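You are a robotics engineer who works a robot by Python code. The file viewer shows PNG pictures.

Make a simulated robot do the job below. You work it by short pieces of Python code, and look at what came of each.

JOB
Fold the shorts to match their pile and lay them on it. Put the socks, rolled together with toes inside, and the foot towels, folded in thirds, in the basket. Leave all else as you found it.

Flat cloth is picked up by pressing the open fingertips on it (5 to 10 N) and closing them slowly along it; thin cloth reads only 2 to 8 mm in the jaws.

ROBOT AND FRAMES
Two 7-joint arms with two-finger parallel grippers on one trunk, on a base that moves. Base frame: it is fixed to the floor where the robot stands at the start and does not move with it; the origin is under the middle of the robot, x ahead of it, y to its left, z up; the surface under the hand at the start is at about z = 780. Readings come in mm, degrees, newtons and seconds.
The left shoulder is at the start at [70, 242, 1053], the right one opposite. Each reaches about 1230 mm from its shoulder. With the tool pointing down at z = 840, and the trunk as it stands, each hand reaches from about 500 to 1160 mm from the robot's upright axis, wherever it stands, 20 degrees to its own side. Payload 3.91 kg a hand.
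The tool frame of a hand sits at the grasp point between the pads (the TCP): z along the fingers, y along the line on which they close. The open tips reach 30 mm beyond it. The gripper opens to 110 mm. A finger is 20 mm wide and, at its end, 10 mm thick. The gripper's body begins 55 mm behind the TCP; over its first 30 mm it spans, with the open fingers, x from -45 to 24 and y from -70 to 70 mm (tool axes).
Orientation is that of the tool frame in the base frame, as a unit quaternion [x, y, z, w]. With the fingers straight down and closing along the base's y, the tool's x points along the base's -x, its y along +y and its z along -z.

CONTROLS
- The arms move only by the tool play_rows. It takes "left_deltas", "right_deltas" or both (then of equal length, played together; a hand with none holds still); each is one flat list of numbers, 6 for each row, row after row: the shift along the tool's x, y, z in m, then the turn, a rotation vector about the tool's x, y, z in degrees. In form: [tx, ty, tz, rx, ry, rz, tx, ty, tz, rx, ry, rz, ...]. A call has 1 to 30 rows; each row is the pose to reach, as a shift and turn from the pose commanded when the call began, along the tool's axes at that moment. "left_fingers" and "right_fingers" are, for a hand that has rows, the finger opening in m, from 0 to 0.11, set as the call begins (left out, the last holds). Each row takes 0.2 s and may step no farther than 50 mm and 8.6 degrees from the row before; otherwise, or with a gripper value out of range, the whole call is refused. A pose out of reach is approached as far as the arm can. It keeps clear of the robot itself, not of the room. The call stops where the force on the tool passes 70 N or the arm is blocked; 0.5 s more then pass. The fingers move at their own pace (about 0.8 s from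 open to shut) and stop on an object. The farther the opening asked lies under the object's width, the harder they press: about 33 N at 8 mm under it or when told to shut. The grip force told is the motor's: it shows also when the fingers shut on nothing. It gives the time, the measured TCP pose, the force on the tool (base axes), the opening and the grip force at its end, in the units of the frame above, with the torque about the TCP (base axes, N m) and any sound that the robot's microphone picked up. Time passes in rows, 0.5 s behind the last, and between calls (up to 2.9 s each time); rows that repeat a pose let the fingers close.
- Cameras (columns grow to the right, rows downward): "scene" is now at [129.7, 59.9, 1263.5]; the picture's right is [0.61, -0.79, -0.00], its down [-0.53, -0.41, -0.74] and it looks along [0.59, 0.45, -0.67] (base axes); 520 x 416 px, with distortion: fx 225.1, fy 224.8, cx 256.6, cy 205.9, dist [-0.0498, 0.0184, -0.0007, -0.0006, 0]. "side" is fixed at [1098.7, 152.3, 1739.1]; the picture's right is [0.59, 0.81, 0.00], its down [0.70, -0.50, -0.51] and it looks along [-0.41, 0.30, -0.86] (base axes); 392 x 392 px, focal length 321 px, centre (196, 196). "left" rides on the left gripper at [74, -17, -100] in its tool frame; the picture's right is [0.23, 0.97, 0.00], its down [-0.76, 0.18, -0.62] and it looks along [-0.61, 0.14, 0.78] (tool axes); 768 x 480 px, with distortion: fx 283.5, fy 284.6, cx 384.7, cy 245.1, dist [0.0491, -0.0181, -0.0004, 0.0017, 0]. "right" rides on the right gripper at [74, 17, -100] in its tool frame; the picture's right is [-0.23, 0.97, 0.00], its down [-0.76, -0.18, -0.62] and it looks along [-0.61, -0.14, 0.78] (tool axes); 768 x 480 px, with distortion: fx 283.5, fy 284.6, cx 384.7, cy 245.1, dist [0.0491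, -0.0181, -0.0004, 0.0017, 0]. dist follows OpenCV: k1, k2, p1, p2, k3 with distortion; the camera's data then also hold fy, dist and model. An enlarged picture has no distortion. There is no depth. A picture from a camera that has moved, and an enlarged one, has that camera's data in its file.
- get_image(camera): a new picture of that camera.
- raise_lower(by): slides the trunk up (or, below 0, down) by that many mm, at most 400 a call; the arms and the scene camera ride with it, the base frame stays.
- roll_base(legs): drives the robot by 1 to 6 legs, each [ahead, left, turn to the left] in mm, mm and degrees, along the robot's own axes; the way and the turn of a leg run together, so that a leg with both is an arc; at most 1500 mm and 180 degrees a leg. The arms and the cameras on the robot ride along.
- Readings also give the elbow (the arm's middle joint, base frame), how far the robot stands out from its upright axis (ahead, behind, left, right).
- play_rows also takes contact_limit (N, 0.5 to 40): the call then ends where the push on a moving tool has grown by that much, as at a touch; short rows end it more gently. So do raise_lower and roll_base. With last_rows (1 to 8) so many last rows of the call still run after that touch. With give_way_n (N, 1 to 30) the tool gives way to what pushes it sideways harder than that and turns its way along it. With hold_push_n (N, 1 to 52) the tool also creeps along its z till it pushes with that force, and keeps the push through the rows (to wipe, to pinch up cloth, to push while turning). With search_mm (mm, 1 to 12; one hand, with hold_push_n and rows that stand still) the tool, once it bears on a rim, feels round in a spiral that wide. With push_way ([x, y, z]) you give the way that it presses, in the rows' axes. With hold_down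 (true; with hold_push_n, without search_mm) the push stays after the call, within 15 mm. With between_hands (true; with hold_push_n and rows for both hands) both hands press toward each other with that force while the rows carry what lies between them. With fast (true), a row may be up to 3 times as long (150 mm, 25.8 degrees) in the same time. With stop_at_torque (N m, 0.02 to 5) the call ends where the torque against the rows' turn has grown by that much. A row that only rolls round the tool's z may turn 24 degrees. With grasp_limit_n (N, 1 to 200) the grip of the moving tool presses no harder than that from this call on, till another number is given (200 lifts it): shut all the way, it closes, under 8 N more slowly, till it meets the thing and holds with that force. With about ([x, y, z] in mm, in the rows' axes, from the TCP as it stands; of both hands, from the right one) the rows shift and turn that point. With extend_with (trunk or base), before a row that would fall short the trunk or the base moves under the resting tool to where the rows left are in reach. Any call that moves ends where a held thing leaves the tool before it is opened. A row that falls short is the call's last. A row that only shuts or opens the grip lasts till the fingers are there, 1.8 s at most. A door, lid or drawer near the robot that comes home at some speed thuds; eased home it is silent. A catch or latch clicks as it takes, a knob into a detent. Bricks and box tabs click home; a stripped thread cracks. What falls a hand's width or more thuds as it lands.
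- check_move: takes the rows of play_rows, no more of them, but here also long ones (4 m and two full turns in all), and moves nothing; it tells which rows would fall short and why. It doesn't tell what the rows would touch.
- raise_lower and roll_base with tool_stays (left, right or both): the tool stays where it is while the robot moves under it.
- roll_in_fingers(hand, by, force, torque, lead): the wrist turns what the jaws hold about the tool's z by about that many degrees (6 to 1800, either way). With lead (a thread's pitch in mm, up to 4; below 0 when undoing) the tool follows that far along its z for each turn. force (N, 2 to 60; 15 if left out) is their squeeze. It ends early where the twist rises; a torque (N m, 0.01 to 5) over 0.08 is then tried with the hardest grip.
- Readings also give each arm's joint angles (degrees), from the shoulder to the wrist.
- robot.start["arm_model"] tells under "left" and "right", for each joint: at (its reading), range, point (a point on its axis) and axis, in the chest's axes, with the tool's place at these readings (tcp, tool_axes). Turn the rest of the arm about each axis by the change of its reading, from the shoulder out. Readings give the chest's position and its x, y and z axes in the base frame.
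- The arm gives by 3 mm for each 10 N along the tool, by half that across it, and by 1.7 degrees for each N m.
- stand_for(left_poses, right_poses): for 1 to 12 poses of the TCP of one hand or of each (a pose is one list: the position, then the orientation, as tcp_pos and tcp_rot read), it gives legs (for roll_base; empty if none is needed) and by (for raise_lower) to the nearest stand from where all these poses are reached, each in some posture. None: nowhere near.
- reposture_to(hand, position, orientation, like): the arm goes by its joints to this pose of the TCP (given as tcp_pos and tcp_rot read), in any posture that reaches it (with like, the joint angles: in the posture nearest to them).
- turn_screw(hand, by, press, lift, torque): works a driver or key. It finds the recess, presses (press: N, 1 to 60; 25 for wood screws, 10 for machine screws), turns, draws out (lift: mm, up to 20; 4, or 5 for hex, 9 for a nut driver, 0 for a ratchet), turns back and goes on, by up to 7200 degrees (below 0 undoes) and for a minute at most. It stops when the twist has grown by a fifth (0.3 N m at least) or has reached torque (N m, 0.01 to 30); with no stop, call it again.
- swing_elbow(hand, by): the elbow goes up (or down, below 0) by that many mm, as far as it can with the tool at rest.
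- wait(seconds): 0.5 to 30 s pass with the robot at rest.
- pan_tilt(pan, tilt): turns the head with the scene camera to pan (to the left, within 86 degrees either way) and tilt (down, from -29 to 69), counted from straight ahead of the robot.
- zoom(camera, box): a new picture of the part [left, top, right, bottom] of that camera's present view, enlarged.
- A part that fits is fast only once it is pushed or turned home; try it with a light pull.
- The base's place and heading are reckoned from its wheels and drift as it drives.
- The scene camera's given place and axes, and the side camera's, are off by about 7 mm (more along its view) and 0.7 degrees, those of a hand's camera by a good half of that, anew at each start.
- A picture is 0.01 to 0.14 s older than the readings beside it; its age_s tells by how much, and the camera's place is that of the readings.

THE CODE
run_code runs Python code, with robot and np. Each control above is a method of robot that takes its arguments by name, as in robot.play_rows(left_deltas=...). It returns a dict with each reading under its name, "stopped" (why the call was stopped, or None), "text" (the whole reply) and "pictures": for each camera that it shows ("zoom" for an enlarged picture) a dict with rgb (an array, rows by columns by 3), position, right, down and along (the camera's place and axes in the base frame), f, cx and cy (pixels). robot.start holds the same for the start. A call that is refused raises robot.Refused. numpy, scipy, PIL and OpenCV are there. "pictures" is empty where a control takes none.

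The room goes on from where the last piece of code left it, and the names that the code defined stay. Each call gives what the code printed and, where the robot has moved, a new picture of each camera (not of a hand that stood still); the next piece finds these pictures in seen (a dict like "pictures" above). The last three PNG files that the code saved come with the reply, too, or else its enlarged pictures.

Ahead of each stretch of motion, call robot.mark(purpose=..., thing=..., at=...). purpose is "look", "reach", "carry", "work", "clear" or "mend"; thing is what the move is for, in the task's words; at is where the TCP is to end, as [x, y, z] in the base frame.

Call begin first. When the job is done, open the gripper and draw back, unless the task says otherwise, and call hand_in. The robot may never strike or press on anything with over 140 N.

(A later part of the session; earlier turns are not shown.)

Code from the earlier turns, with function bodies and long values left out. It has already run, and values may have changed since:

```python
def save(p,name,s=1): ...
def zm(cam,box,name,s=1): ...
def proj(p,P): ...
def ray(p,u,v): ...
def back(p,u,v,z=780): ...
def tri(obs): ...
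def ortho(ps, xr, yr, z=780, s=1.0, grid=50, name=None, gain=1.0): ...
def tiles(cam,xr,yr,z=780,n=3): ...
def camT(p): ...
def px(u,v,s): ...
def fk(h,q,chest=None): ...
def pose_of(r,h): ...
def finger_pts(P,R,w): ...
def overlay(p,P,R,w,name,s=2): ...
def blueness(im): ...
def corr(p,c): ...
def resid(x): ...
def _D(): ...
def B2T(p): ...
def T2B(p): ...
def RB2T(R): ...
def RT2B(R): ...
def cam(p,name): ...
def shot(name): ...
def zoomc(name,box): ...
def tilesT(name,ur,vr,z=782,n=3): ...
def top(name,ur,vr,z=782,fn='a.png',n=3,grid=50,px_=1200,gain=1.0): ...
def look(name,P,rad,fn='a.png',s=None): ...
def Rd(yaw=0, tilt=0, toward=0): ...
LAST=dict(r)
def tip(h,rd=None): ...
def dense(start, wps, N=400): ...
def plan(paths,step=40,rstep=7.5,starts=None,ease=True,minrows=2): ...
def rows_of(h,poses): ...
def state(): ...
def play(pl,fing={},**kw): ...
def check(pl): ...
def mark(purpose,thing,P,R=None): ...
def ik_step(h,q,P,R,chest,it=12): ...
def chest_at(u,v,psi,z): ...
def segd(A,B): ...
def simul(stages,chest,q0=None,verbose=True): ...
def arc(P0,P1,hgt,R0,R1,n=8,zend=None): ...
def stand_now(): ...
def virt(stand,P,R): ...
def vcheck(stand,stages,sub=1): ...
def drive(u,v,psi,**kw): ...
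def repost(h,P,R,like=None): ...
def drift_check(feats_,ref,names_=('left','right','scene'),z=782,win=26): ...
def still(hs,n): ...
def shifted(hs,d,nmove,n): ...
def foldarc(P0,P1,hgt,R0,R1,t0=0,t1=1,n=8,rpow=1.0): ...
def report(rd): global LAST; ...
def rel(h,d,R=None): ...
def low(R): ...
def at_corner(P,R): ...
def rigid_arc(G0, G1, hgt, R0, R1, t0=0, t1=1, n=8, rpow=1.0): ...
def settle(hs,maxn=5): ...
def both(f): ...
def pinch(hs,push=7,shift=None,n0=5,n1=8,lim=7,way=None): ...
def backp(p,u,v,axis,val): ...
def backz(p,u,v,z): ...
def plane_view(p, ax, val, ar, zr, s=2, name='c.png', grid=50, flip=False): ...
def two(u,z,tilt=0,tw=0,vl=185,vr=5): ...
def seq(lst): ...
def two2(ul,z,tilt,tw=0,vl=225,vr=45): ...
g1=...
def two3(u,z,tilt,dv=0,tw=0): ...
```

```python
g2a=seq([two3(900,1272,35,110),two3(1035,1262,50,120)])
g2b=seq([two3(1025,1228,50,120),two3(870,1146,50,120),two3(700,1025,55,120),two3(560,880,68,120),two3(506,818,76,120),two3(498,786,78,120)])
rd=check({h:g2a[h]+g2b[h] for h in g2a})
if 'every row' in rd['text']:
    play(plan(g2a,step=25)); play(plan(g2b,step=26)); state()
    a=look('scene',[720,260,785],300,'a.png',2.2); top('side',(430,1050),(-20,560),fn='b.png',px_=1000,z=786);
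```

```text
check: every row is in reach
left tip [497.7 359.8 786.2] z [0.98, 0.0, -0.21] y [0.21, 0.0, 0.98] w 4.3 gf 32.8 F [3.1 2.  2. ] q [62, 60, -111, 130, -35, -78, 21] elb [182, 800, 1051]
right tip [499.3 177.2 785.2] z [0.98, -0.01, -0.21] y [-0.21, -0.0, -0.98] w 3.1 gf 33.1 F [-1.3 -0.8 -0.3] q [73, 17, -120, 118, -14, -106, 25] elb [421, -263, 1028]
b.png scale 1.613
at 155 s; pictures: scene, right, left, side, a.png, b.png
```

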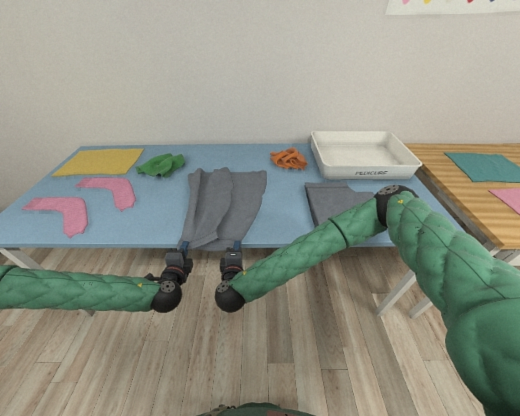

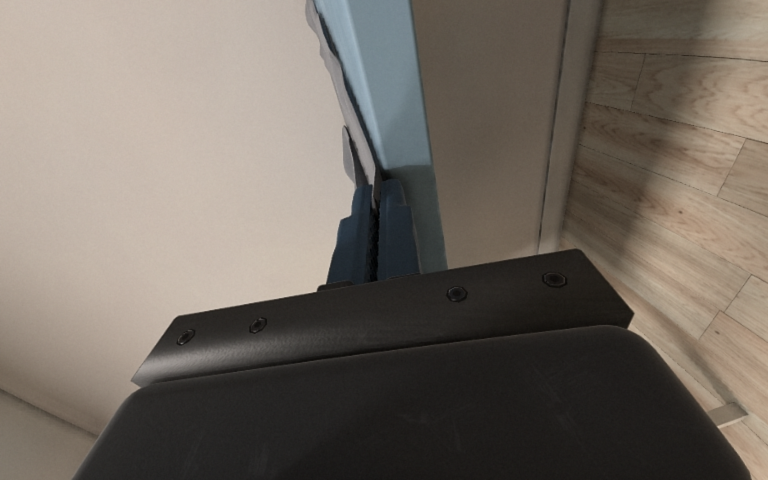

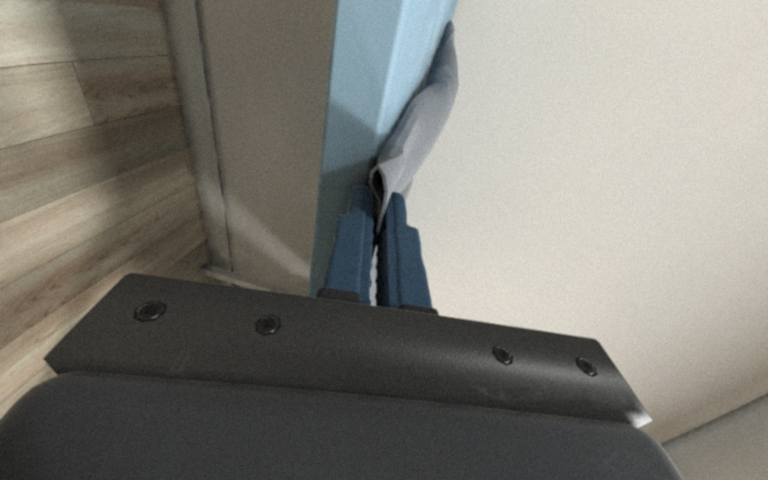

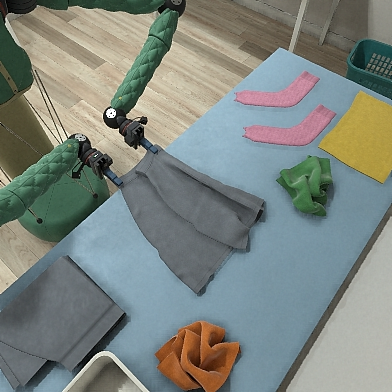

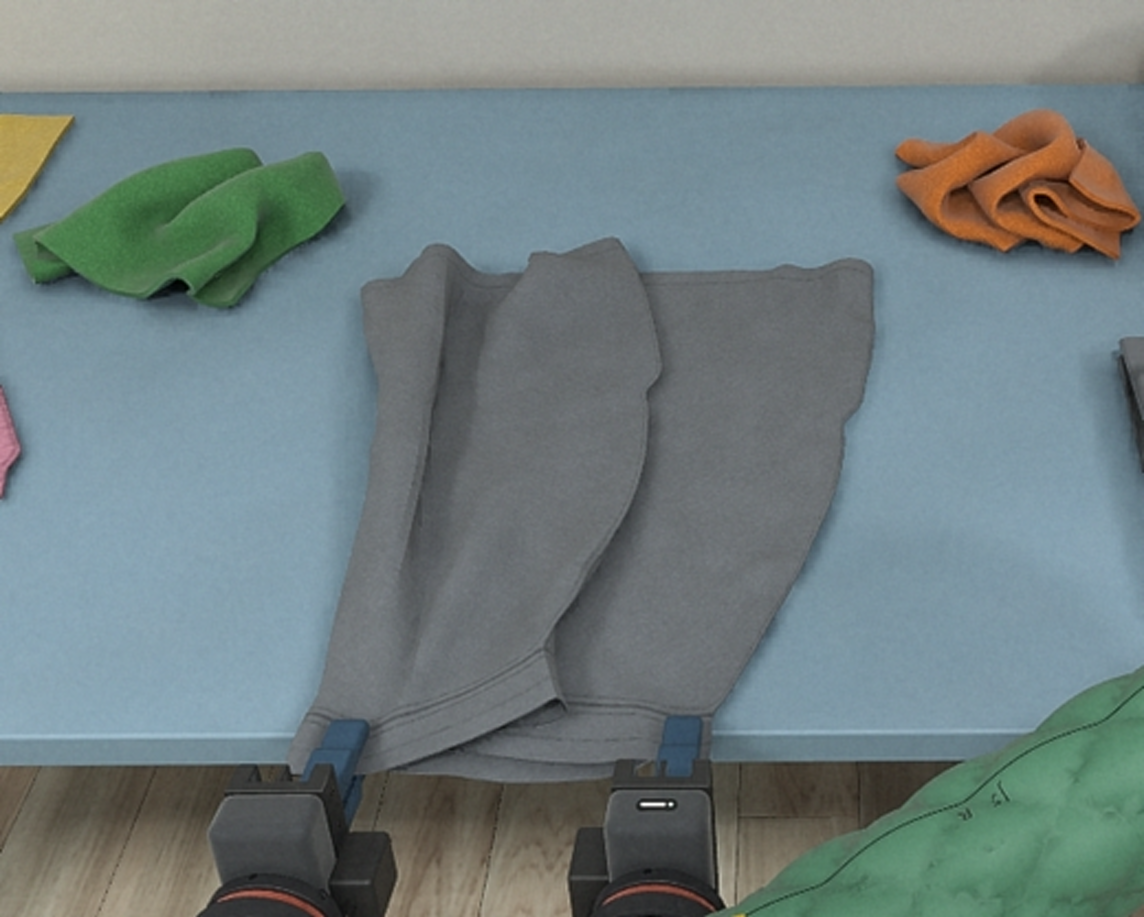

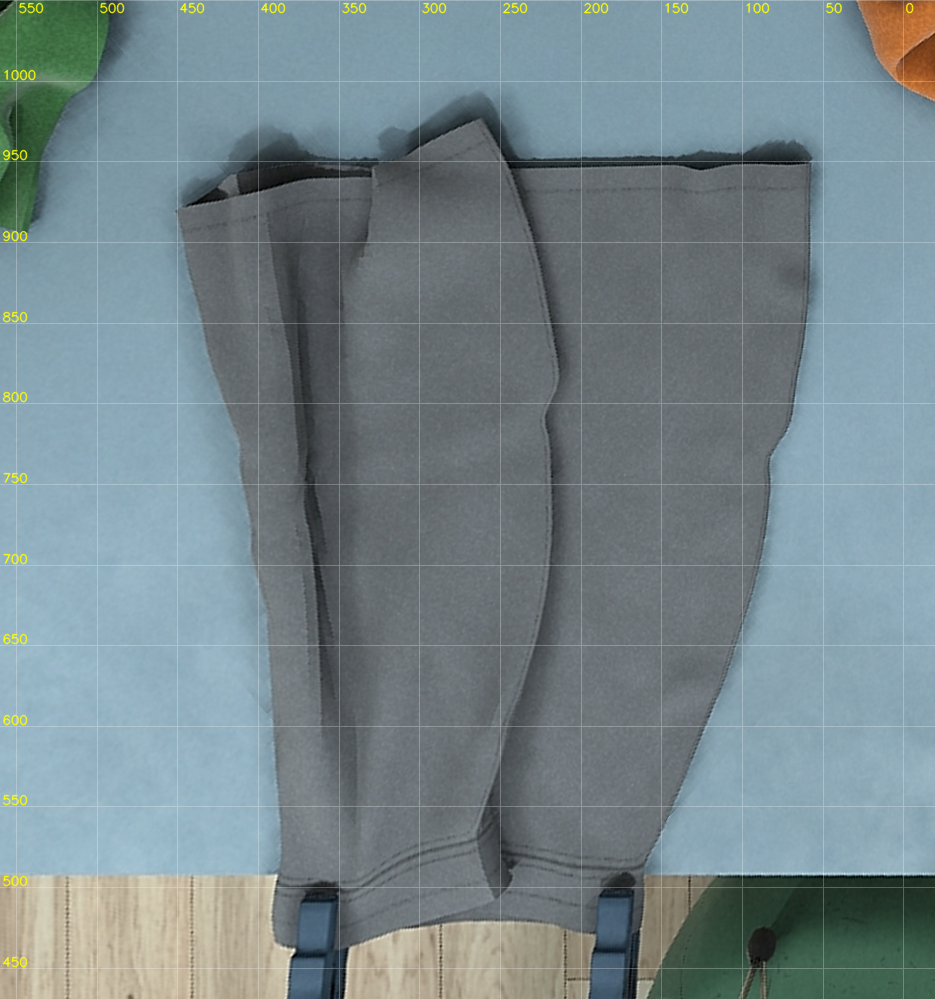

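```python
mark('clear','shorts',[440,360,800],Rd(-90,78,0))
play({h:[rel(h,[0,0,0]),rel(h,[-2,0,0]),rel(h,[-20,0,2]),rel(h,[-45,0,6]),rel(h,[-62,0,10])] for h in ('left','right')},{'left':40,'right':40})
RH=Rd(24,25,24)
GH=[955,287,785]
mark('mend','shorts',at_corner(GH,RH),RH)
pl=plan({'left':[([470,400,900],Rd(-80,55,0)),([760,350,930],Rd(-20,30,10)),(at_corner(GH,RH)+[0,0,45],RH)],'right':[([436,200,800],Rd(90,78,0)),([436,240,806],Rd(90,78,0)),([450,268,808],Rd(90,78,0))]})
rd=check(pl)
if 'every row' in rd['text']: play(pl); state()
a=look('right',[505,268,800],70,'a.png'); b=look('left',[955,287,785],90,'b.png'); c=look('scene',[510,270,795],110,'c.png',2.2)
```

```text
check: every row is in reach
left tip [962.5 289.5 834. ] z [0.38, 0.17, -0.91] y [-0.4, 0.92, 0.0] w 40.4 gf 0.0 F [1.1 0.  0.9] q [77, 20, -82, 54, 55, -73, 62] elb [434, 497, 1089]
right tip [449.2 269.1 808.9] z [0.98, 0.0, -0.21] y [-0.21, 0.0, -0.98] w 40.0 gf 0.0 F [-1.5 -0.3 -0.5] q [62, 10, -109, 117, -20, -111, 13] elb [396, -197, 943]
at 161 s; pictures: scene, right, left, side, a.png, b.png, c.png
```

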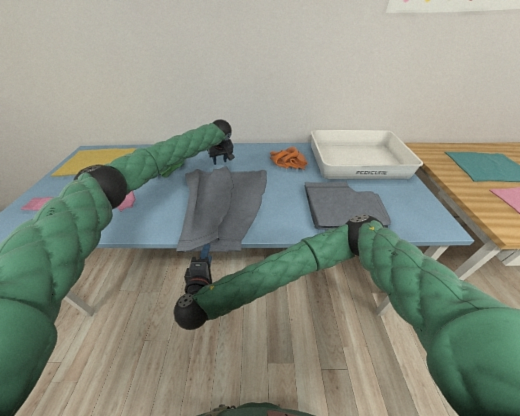

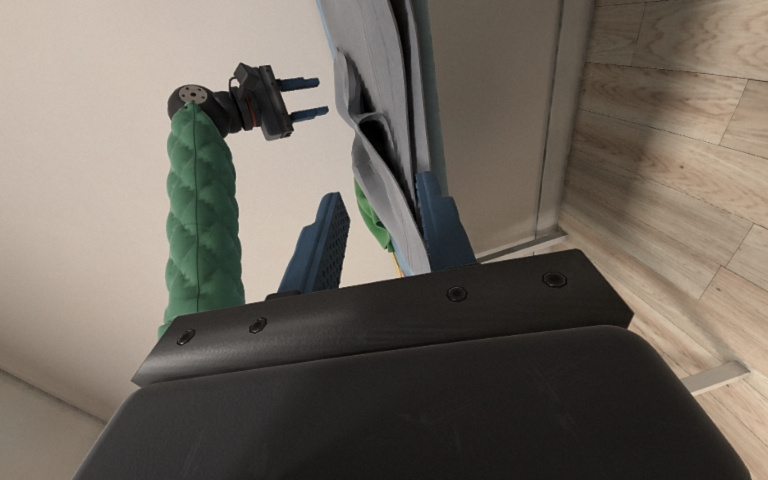

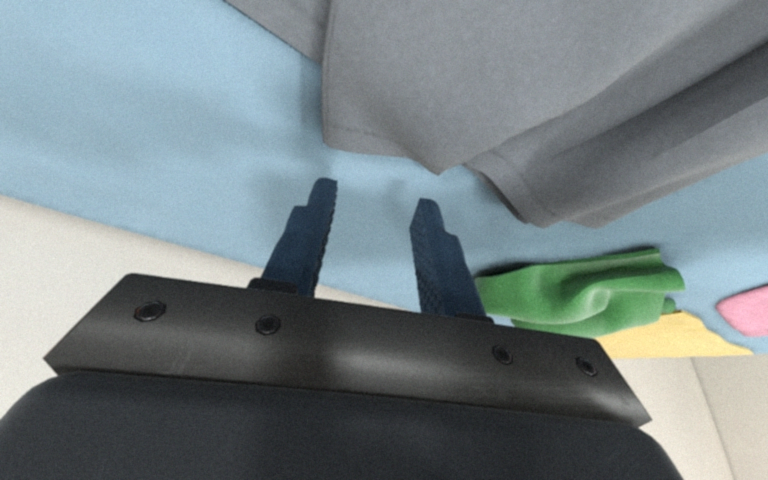

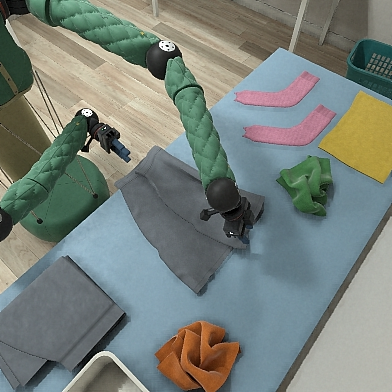

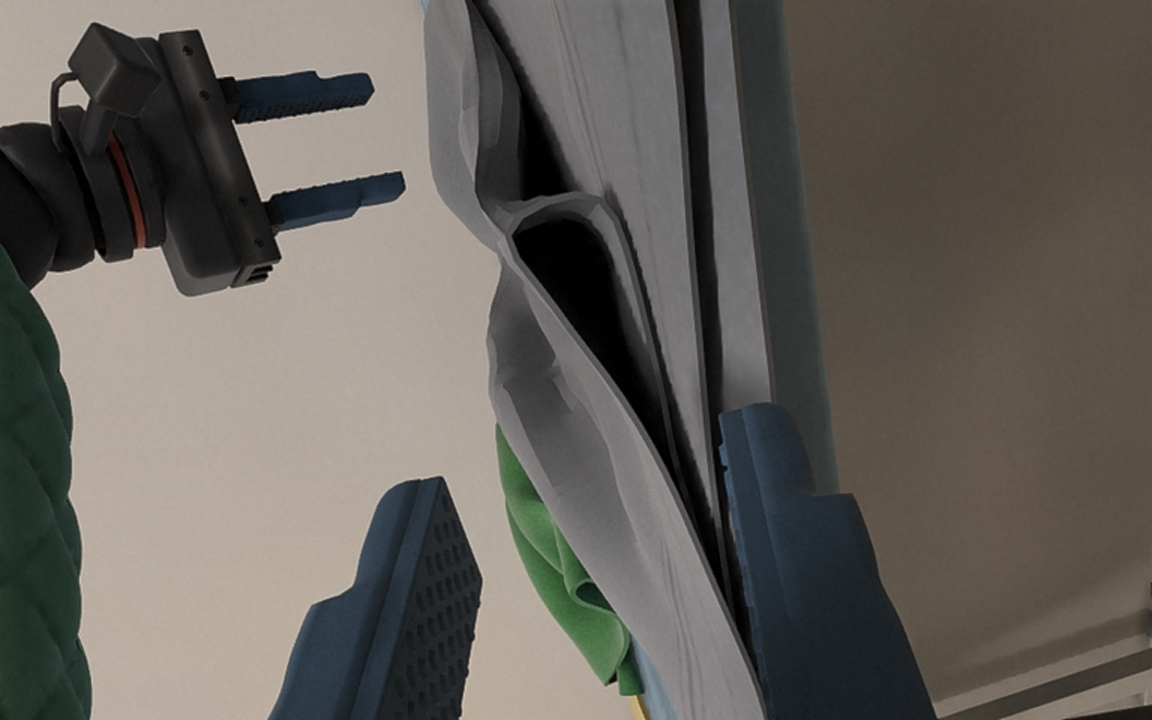

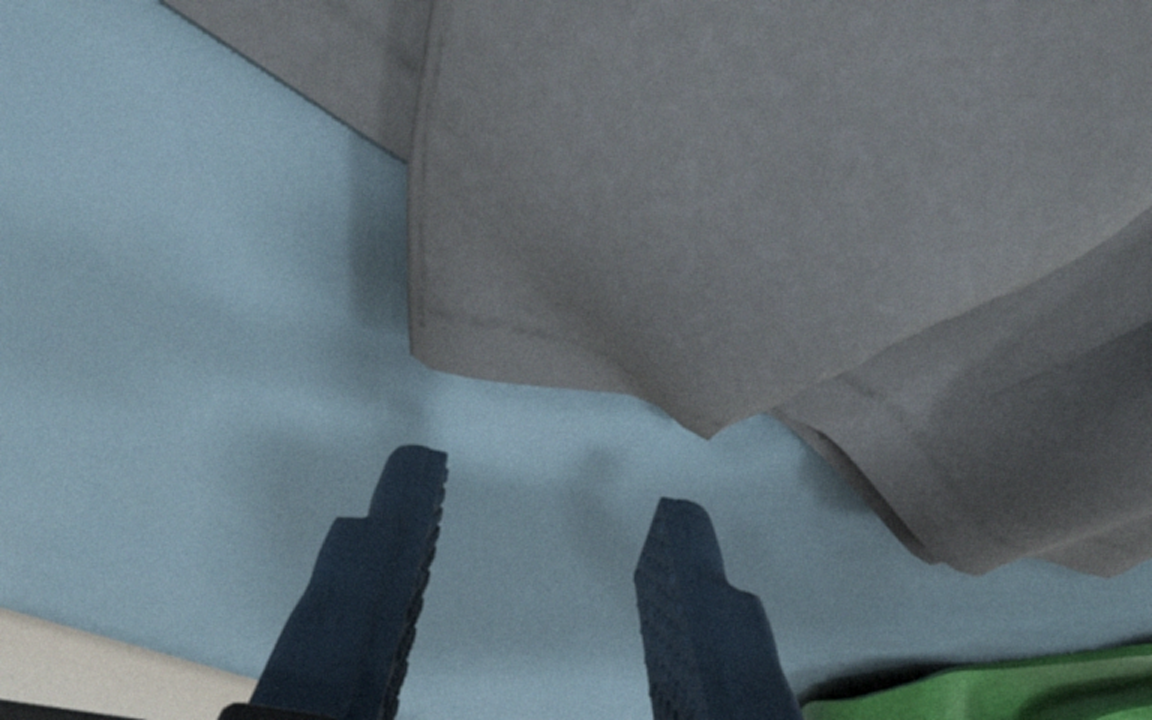

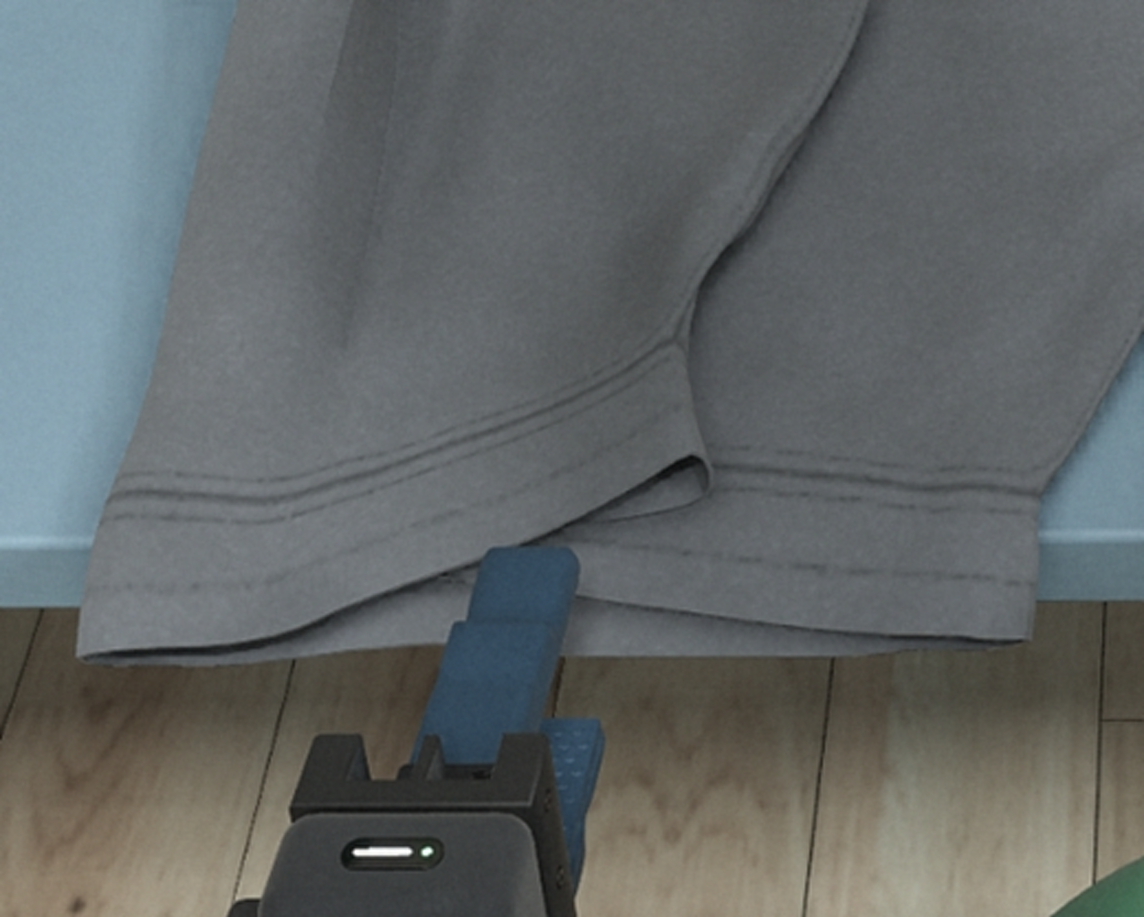

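```python
def tri2(*obs): 
    X,res=tri([(p,*px(u,v,p['s'])) for p,u,v in obs]); return X,np.round(res,1)
print('top',tri2((a,510,237),(c,693,455)))
print('low',tri2((a,608,207),(c,710,490)))
print('upper edge',[backp(a,u,v,0,uu) for u,v,uu in [(510,237,500),(585,345,495),(660,450,490)]])
print('lower edge',[backp(a,u,v,0,uu) for u,v,uu in [(608,207,497),(640,300,497),(665,420,497)]])
print('hem corner',[backz(b,415,358,z) for z in (783,790)],[backz(b,625,393,z) for z in (783,790)],[backz(b,708,438,z) for z in (783,800)],'flap hem',backz(b,408,163,783),backz(b,160,3,783))
```

```text
top (array([504.8, 242.9, 806.4]), array([0.6, 0.6]))
low (array([508.8, 242.8, 787.7]), array([1.9, 1.9]))
upper edge [array([500. , 242.3, 806.7]), array([495. , 262.4, 799.4]), array([490. , 284.3, 791.1])]
lower edge [array([497. , 241.7, 789.5]), array([497. , 258.4, 787.6]), array([497. , 282.1, 787.8])]
hem corner [array([992.2, 264.2, 783. ]), array([985.1, 262.3, 790. ])] [array([967.6, 310.5, 783. ]), array([961.9, 306.2, 790. ])] [array([965.8, 337.7, 783. ]), array([952.1, 323.9, 800. ])] flap hem [948.8 242.5 783. ] [950.4 199.9 783. ]
at 161 s; pictures: none, as the robot has not moved
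```

```python
RH=Rd(27,25,27); GH=[966,288,780.8]
RB=Rd(17,20,17); GB=[520,264,786.3]
pl=plan({'left':[(at_corner(GH,RH)+[0,0,35],RH),(at_corner(GH,RH)+[0,0,22],RH),(at_corner(GH,RH)+[0,0,10],RH)],'right':[([465,268,850],Rd(60,50,10)),(at_corner(GB,RB)+[0,0,45],RB),(at_corner(GB,RB)+[0,0,24],RB)]})
play(pl,{'left':40,'right':52})
F0={h:RB2T(np.array(LAST[h+'_force'])) for h in ('left','right')}
pl={h:[(at_corner(G,R)+[0,0,d*k],R) for k in (0.65,0.3,0.1,0,0)] for h,G,R,d in (('left',GH,RH,10),('right',GB,RB,24))}
play(pl); print({h:RB2T(np.array(LAST[h+'_force']))-F0[h] for h in F0})
play(still(['left','right'],12),{'left':0,'right':0},grasp_limit_n=7); settle(['left','right']); state()
look('left',tip('left')[0],70,'a.png'); look('right',tip('right')[0],70,'b.png'); look('scene',[520,270,795],110,'c.png',2.2);
```

```text
{'left': array([ 1. , -0.4,  2.8]), 'right': array([-0.3,  0.2,  1.6])}
left tip [974.4 292.1 786.1] z [0.38, 0.19, -0.9] y [-0.46, 0.89, -0.0] w 2.2 gf 7.3 F [0.9 0.2 4.7] q [75, 17, -82, 47, 54, -69, 64] elb [437, 468, 1070]
right tip [529.  266.7 790.1] z [0.33, 0.1, -0.94] y [-0.3, 0.96, -0.0] w 9.3 gf 6.3 F [-0.  -0.1  1.9] q [39, 8, -58, 107, 25, -105, 48] elb [280, -181, 797]
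at 172 s; pictures: scene, right, left, side, a.png, b.png, c.png
```

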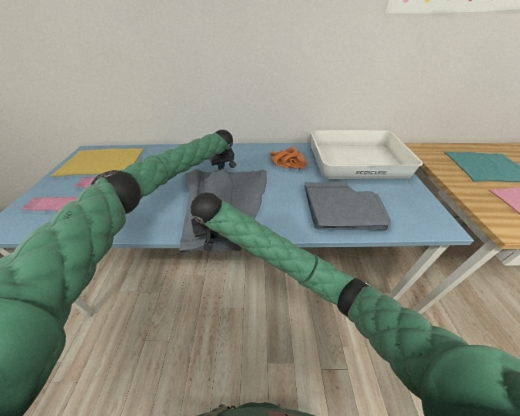

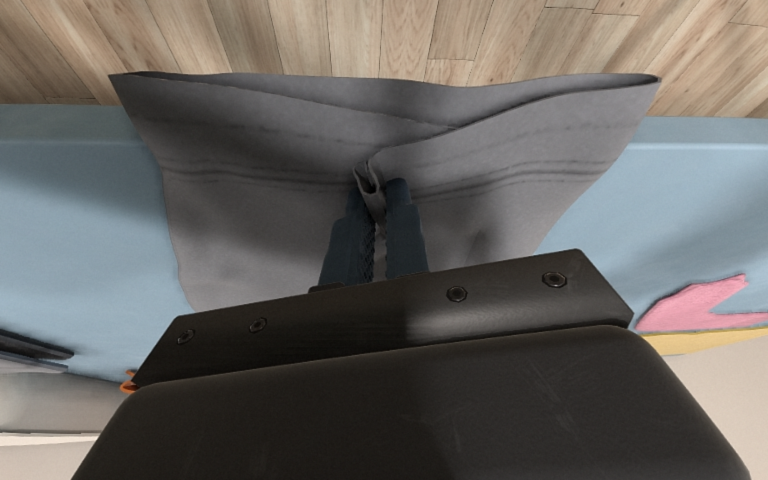

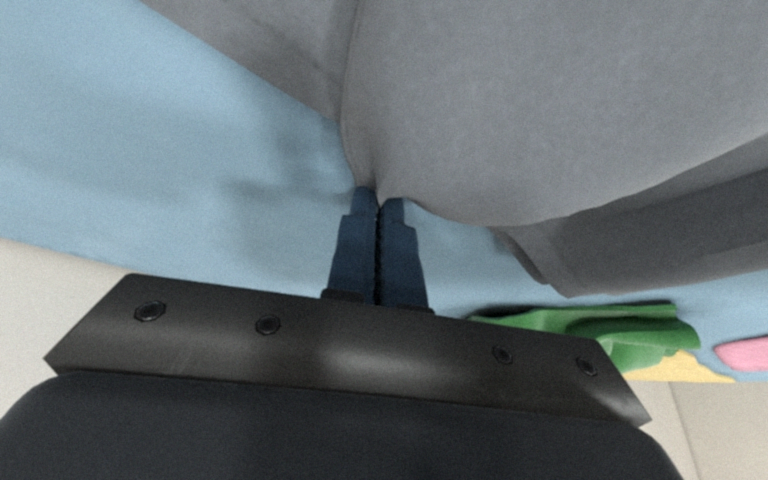

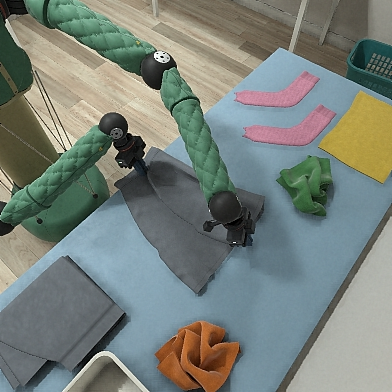

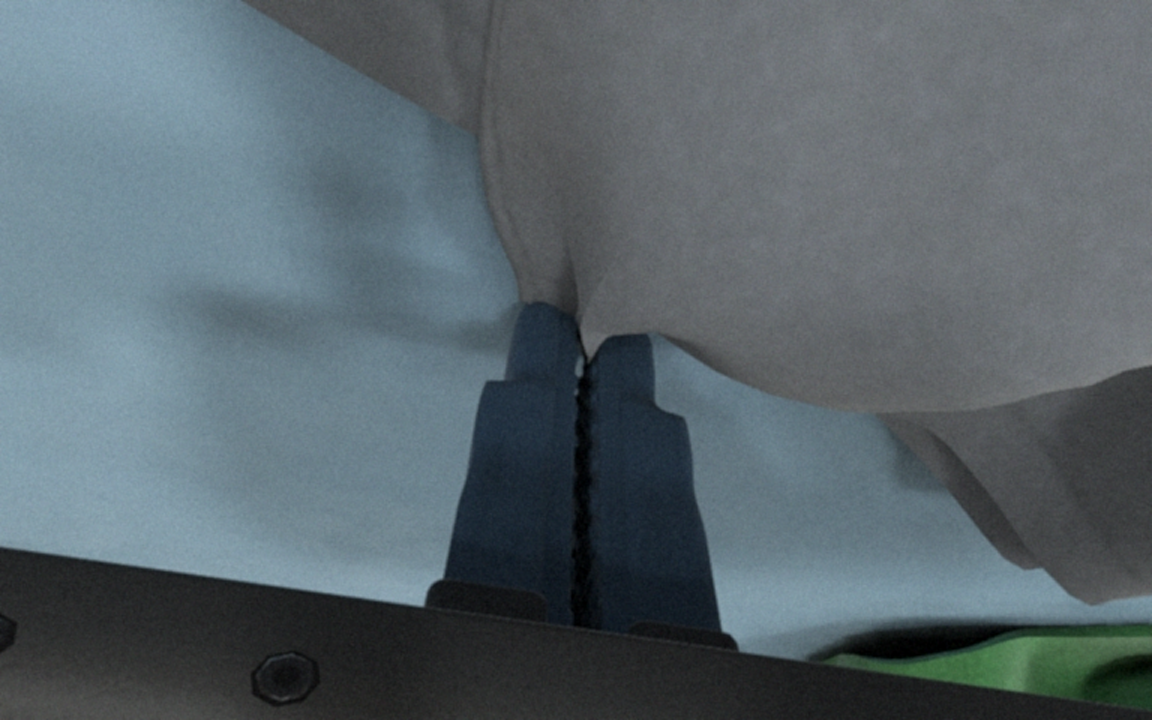

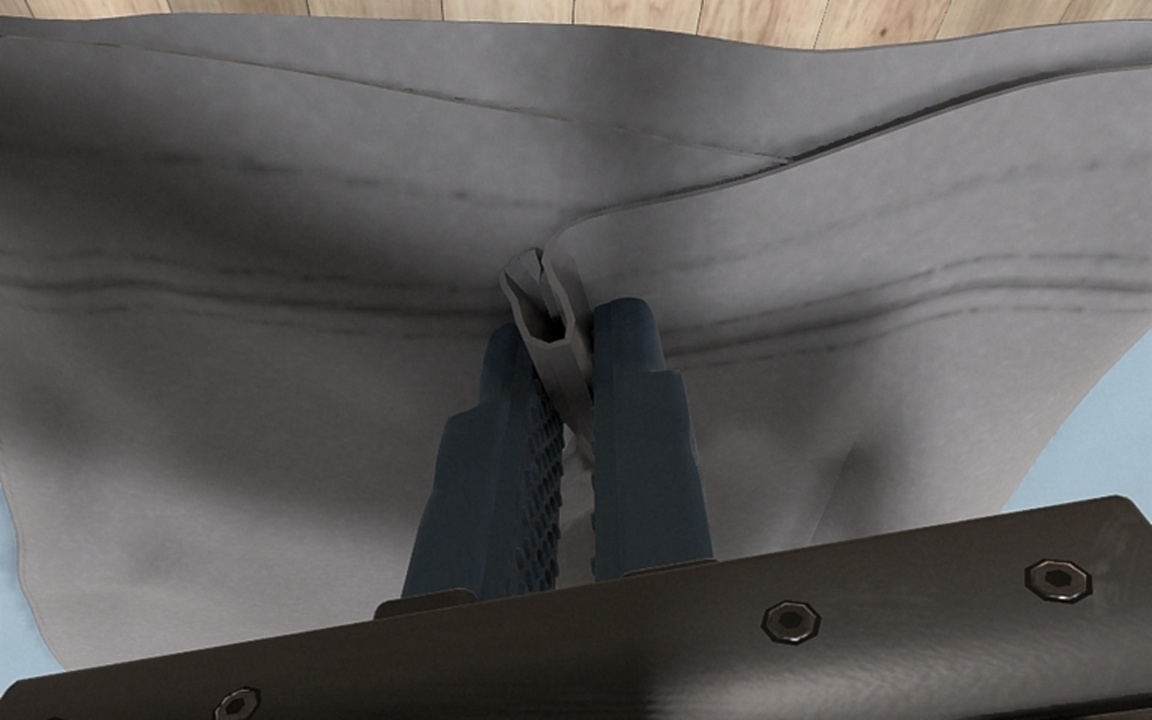

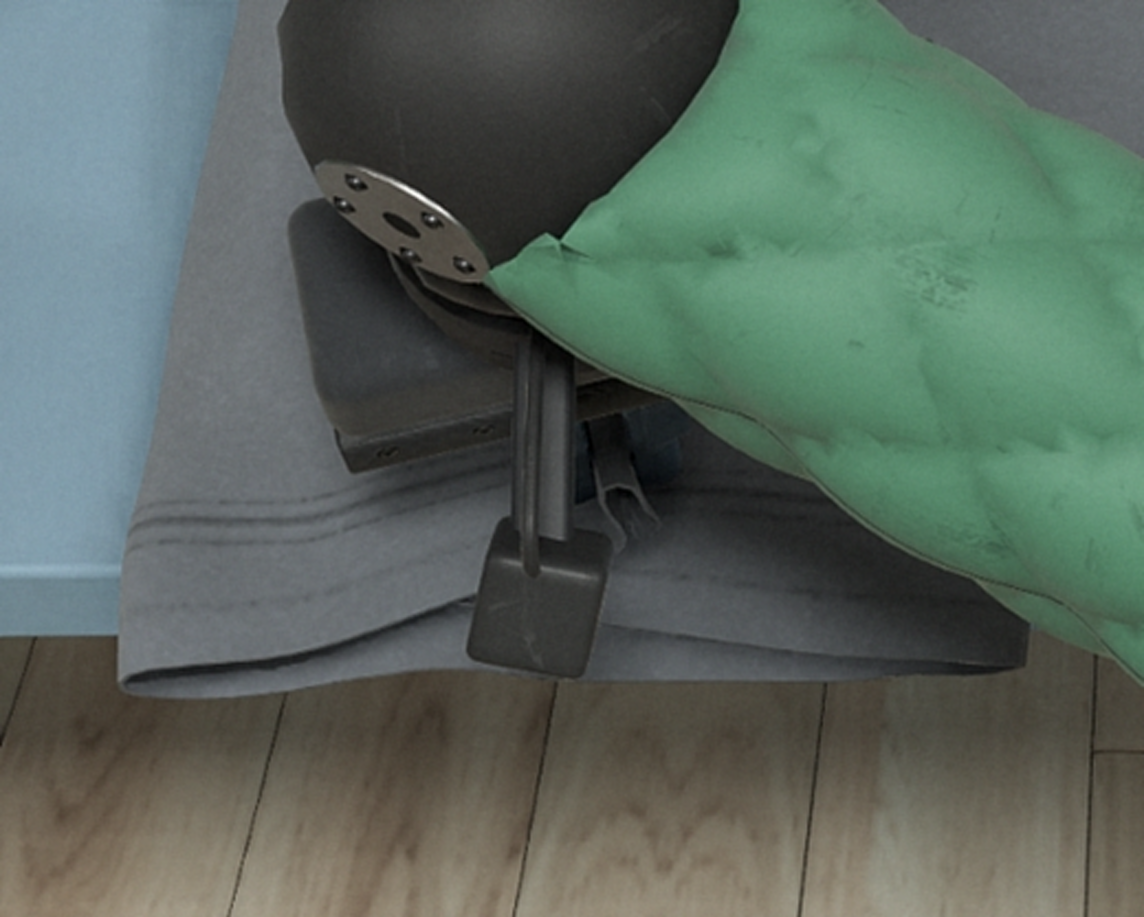

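```python
play(still(['left','right'],2),{'left':0,'right':0},grasp_limit_n=200)
mark('mend','shorts',[949,108,792],Rd(0,25,0))
pl=plan({'left':[([966,285,850],Rd(24,25,24)),([948,225,915],Rd(14,25,14)),([944,150,880],Rd(4,25,4)),([947,108,795],Rd(0,25,0))],
         'right':[([526,266,815],Rd(15,20,15)),([516,245,850],Rd(9,20,9)),([505,215,832],Rd(2,20,2)),([501,200,795],Rd(0,20,0))]},step=22)
play(pl); state()
a=look('scene',[720,260,785],300,'a.png',2.2); top('side',(430,1050),(-20,560),fn='b.png',px_=1000,z=786);
```

```text
left tip [947.8 107.7 796.1] z [0.42, 0.01, -0.91] y [-0.0, 1.0, 0.01] w 1.8 gf 33.1 F [2.5 1.3 7.1] q [74, 10, -82, 51, 56, -66, 46] elb [446, 402, 1064]
right tip [501.6 199.9 793.8] z [0.34, -0.0, -0.94] y [-0.0, 1.0, -0.0] w 4.2 gf 33.3 F [ 0.1  0.1 -0.1] q [35, 11, -55, 114, 19, -112, 61] elb [247, -210, 774]
b.png scale 1.613
at 177 s; pictures: scene, right, left, side, a.png, b.png
```

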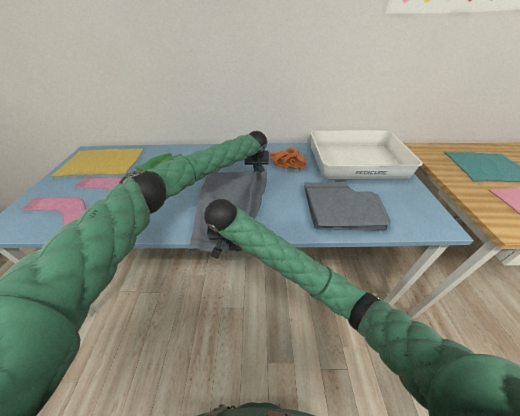

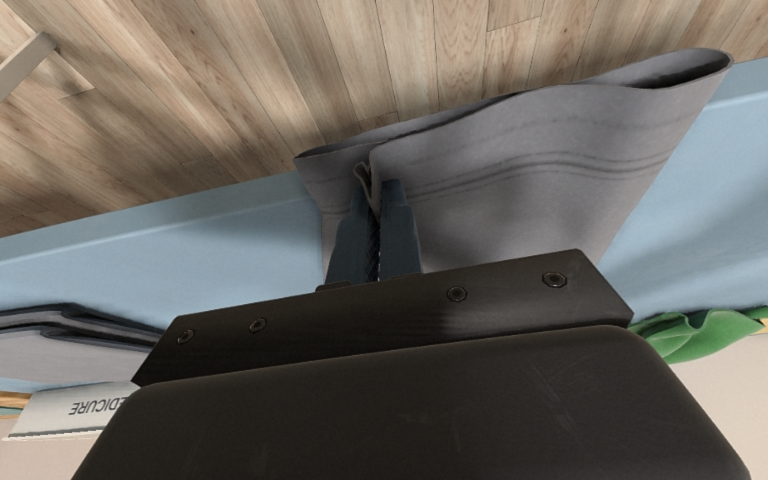

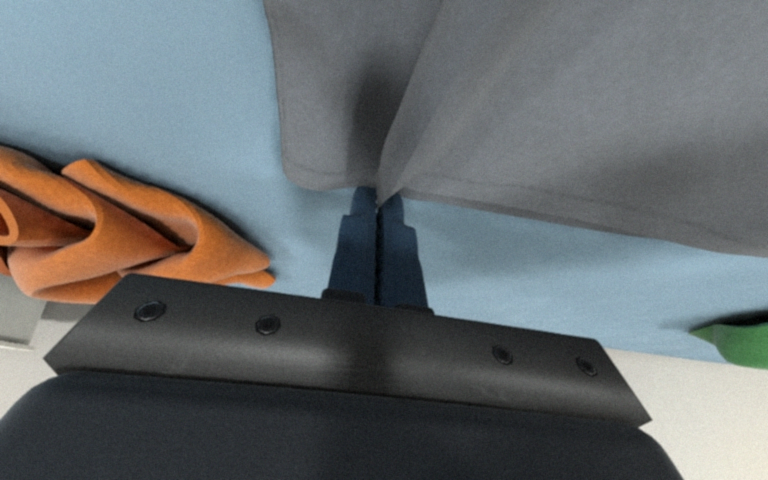

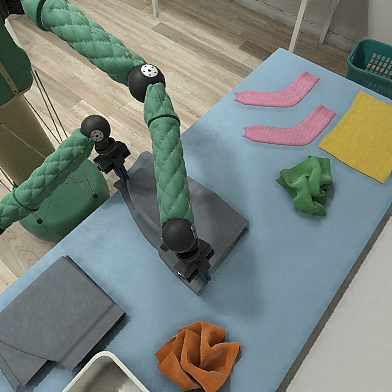

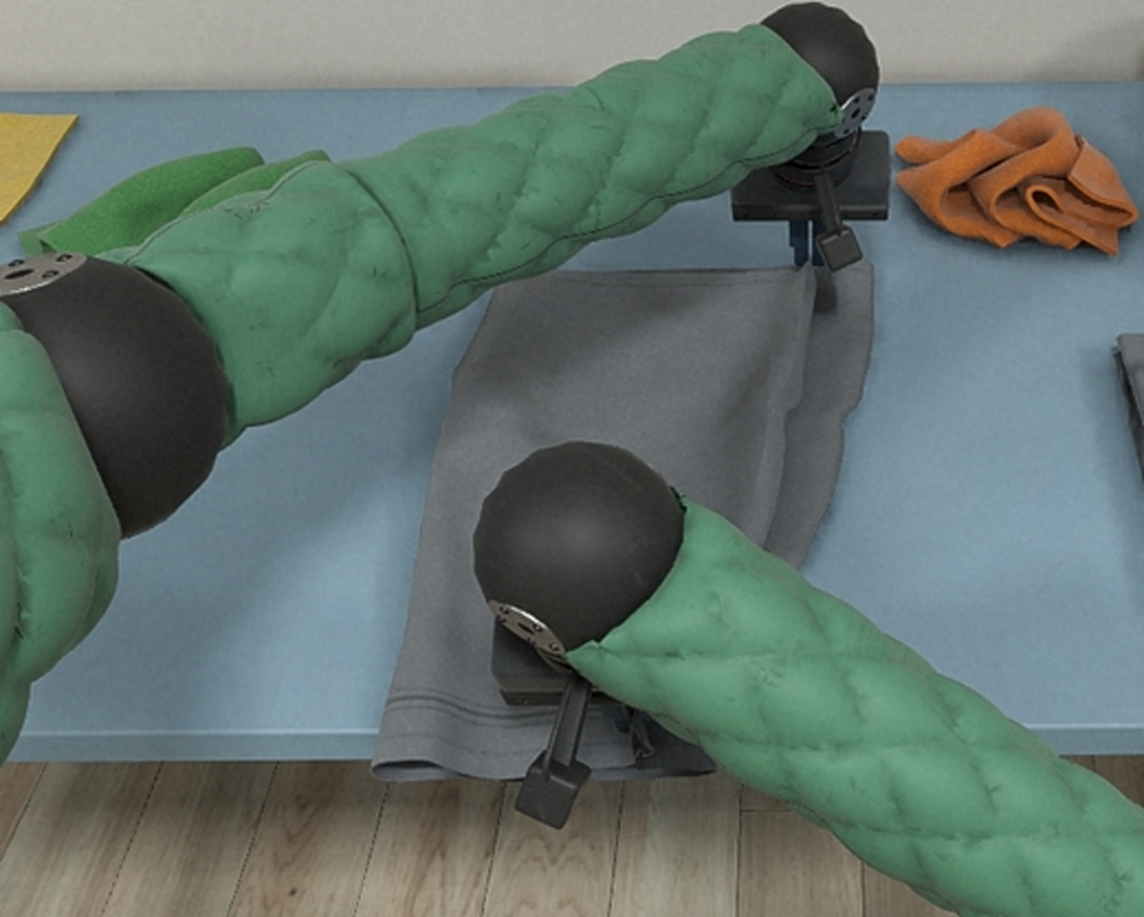

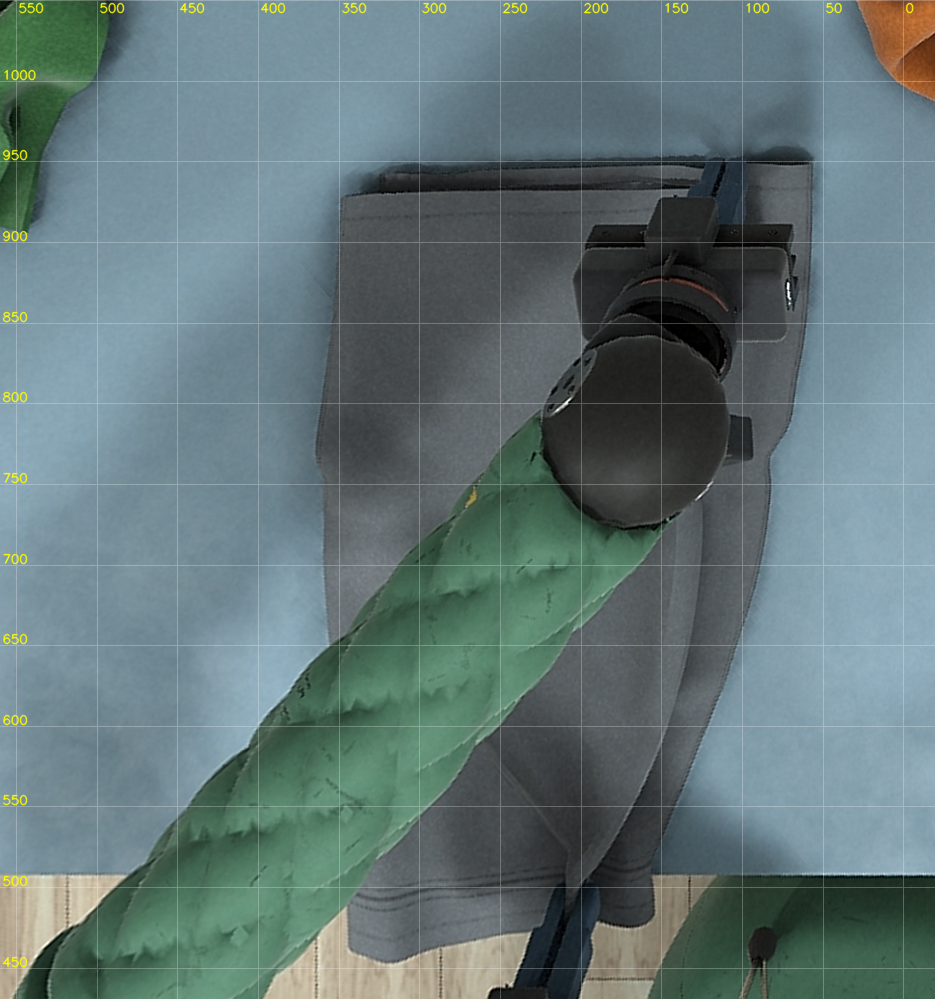

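```python
play({'left':[rel('left',[0,-2,-3]),rel('left',[0,-3,-6])],'right':[rel('right',[0,0,-2]),rel('right',[0,0,-4])]}); state()
mark('clear','shorts',[900,120,860],Rd(0,25,0))
play({h:[rel(h,[0,-8,0]),rel(h,[0,-17,0]),rel(h,[0,-21,0]),rel(h,[0,-22,3]),rel(h,[-3,-22,14]),rel(h,[-10,-22,40])] for h in ('left','right')},{'left':44,'right':50})
mark('reach','shorts',[499,315,782],Rd(-90,78,0))
pl=plan({'left':[([800,200,900],Rd(-20,25,0)),([560,330,900],Rd(-70,50,0)),([440,325,830],Rd(-90,74,0)),([430,320,792],Rd(-90,78,0))],
         'right':[([470,172,845],Rd(25,35,0)),([435,170,830],Rd(65,62,0)),([425,175,805],Rd(90,76,0)),([430,178,792],Rd(90,78,0))]})
rd=check(pl); simul([('x',{h:[pl[h][-1]] for h in pl})],chest_at(*stand_now())); state()
a=look('scene',[720,260,785],300,'a.png',2.2); top('side',(430,1050),(-20,560),fn='b.png',px_=1000,z=786);
```

```text
left tip [947.2 104.5 788.1] z [0.42, 0.01, -0.91] y [-0.0, 1.0, 0.01] w 1.8 gf 32.6 F [1.9 0.8 2.9] q [74, 9, -82, 50, 56, -66, 46] elb [446, 399, 1061]
right tip [501.6 199.5 791.4] z [0.34, -0.0, -0.94] y [0.0, 1.0, -0.0] w 4.2 gf 33.0 F [0.3 0.8 3.9] q [34, 11, -55, 114, 19, -112, 61] elb [245, -210, 773]
check: every row is in reach
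x rows 16 err {'left': 0, 'right': 1} gap 55 elbz 810 {'left': [63, 56, -118, 135, -37, -88, 21], 'right': [67, 17, -119, 123, -18, -112, 21]}
left tip [936.7  83.5 827.4] z [0.42, 0.01, -0.91] y [-0.0, 1.0, 0.01] w 43.9 gf 0.1 F [ 1.1 -0.1 -0.2] q [76, 10, -83, 54, 57, -69, 48] elb [450, 401, 1081]
right tip [491.4 178.2 830.2] z [0.35, -0.0, -0.94] y [-0.0, 1.0, -0.0] w 49.6 gf 0.0 F [-0.5 -0.3 -0.3] q [36, 12, -54, 118, 22, -116, 62] elb [259, -226, 787]
b.png scale 1.613
at 180 s; pictures: scene, right, left, side, a.png, b.png
```

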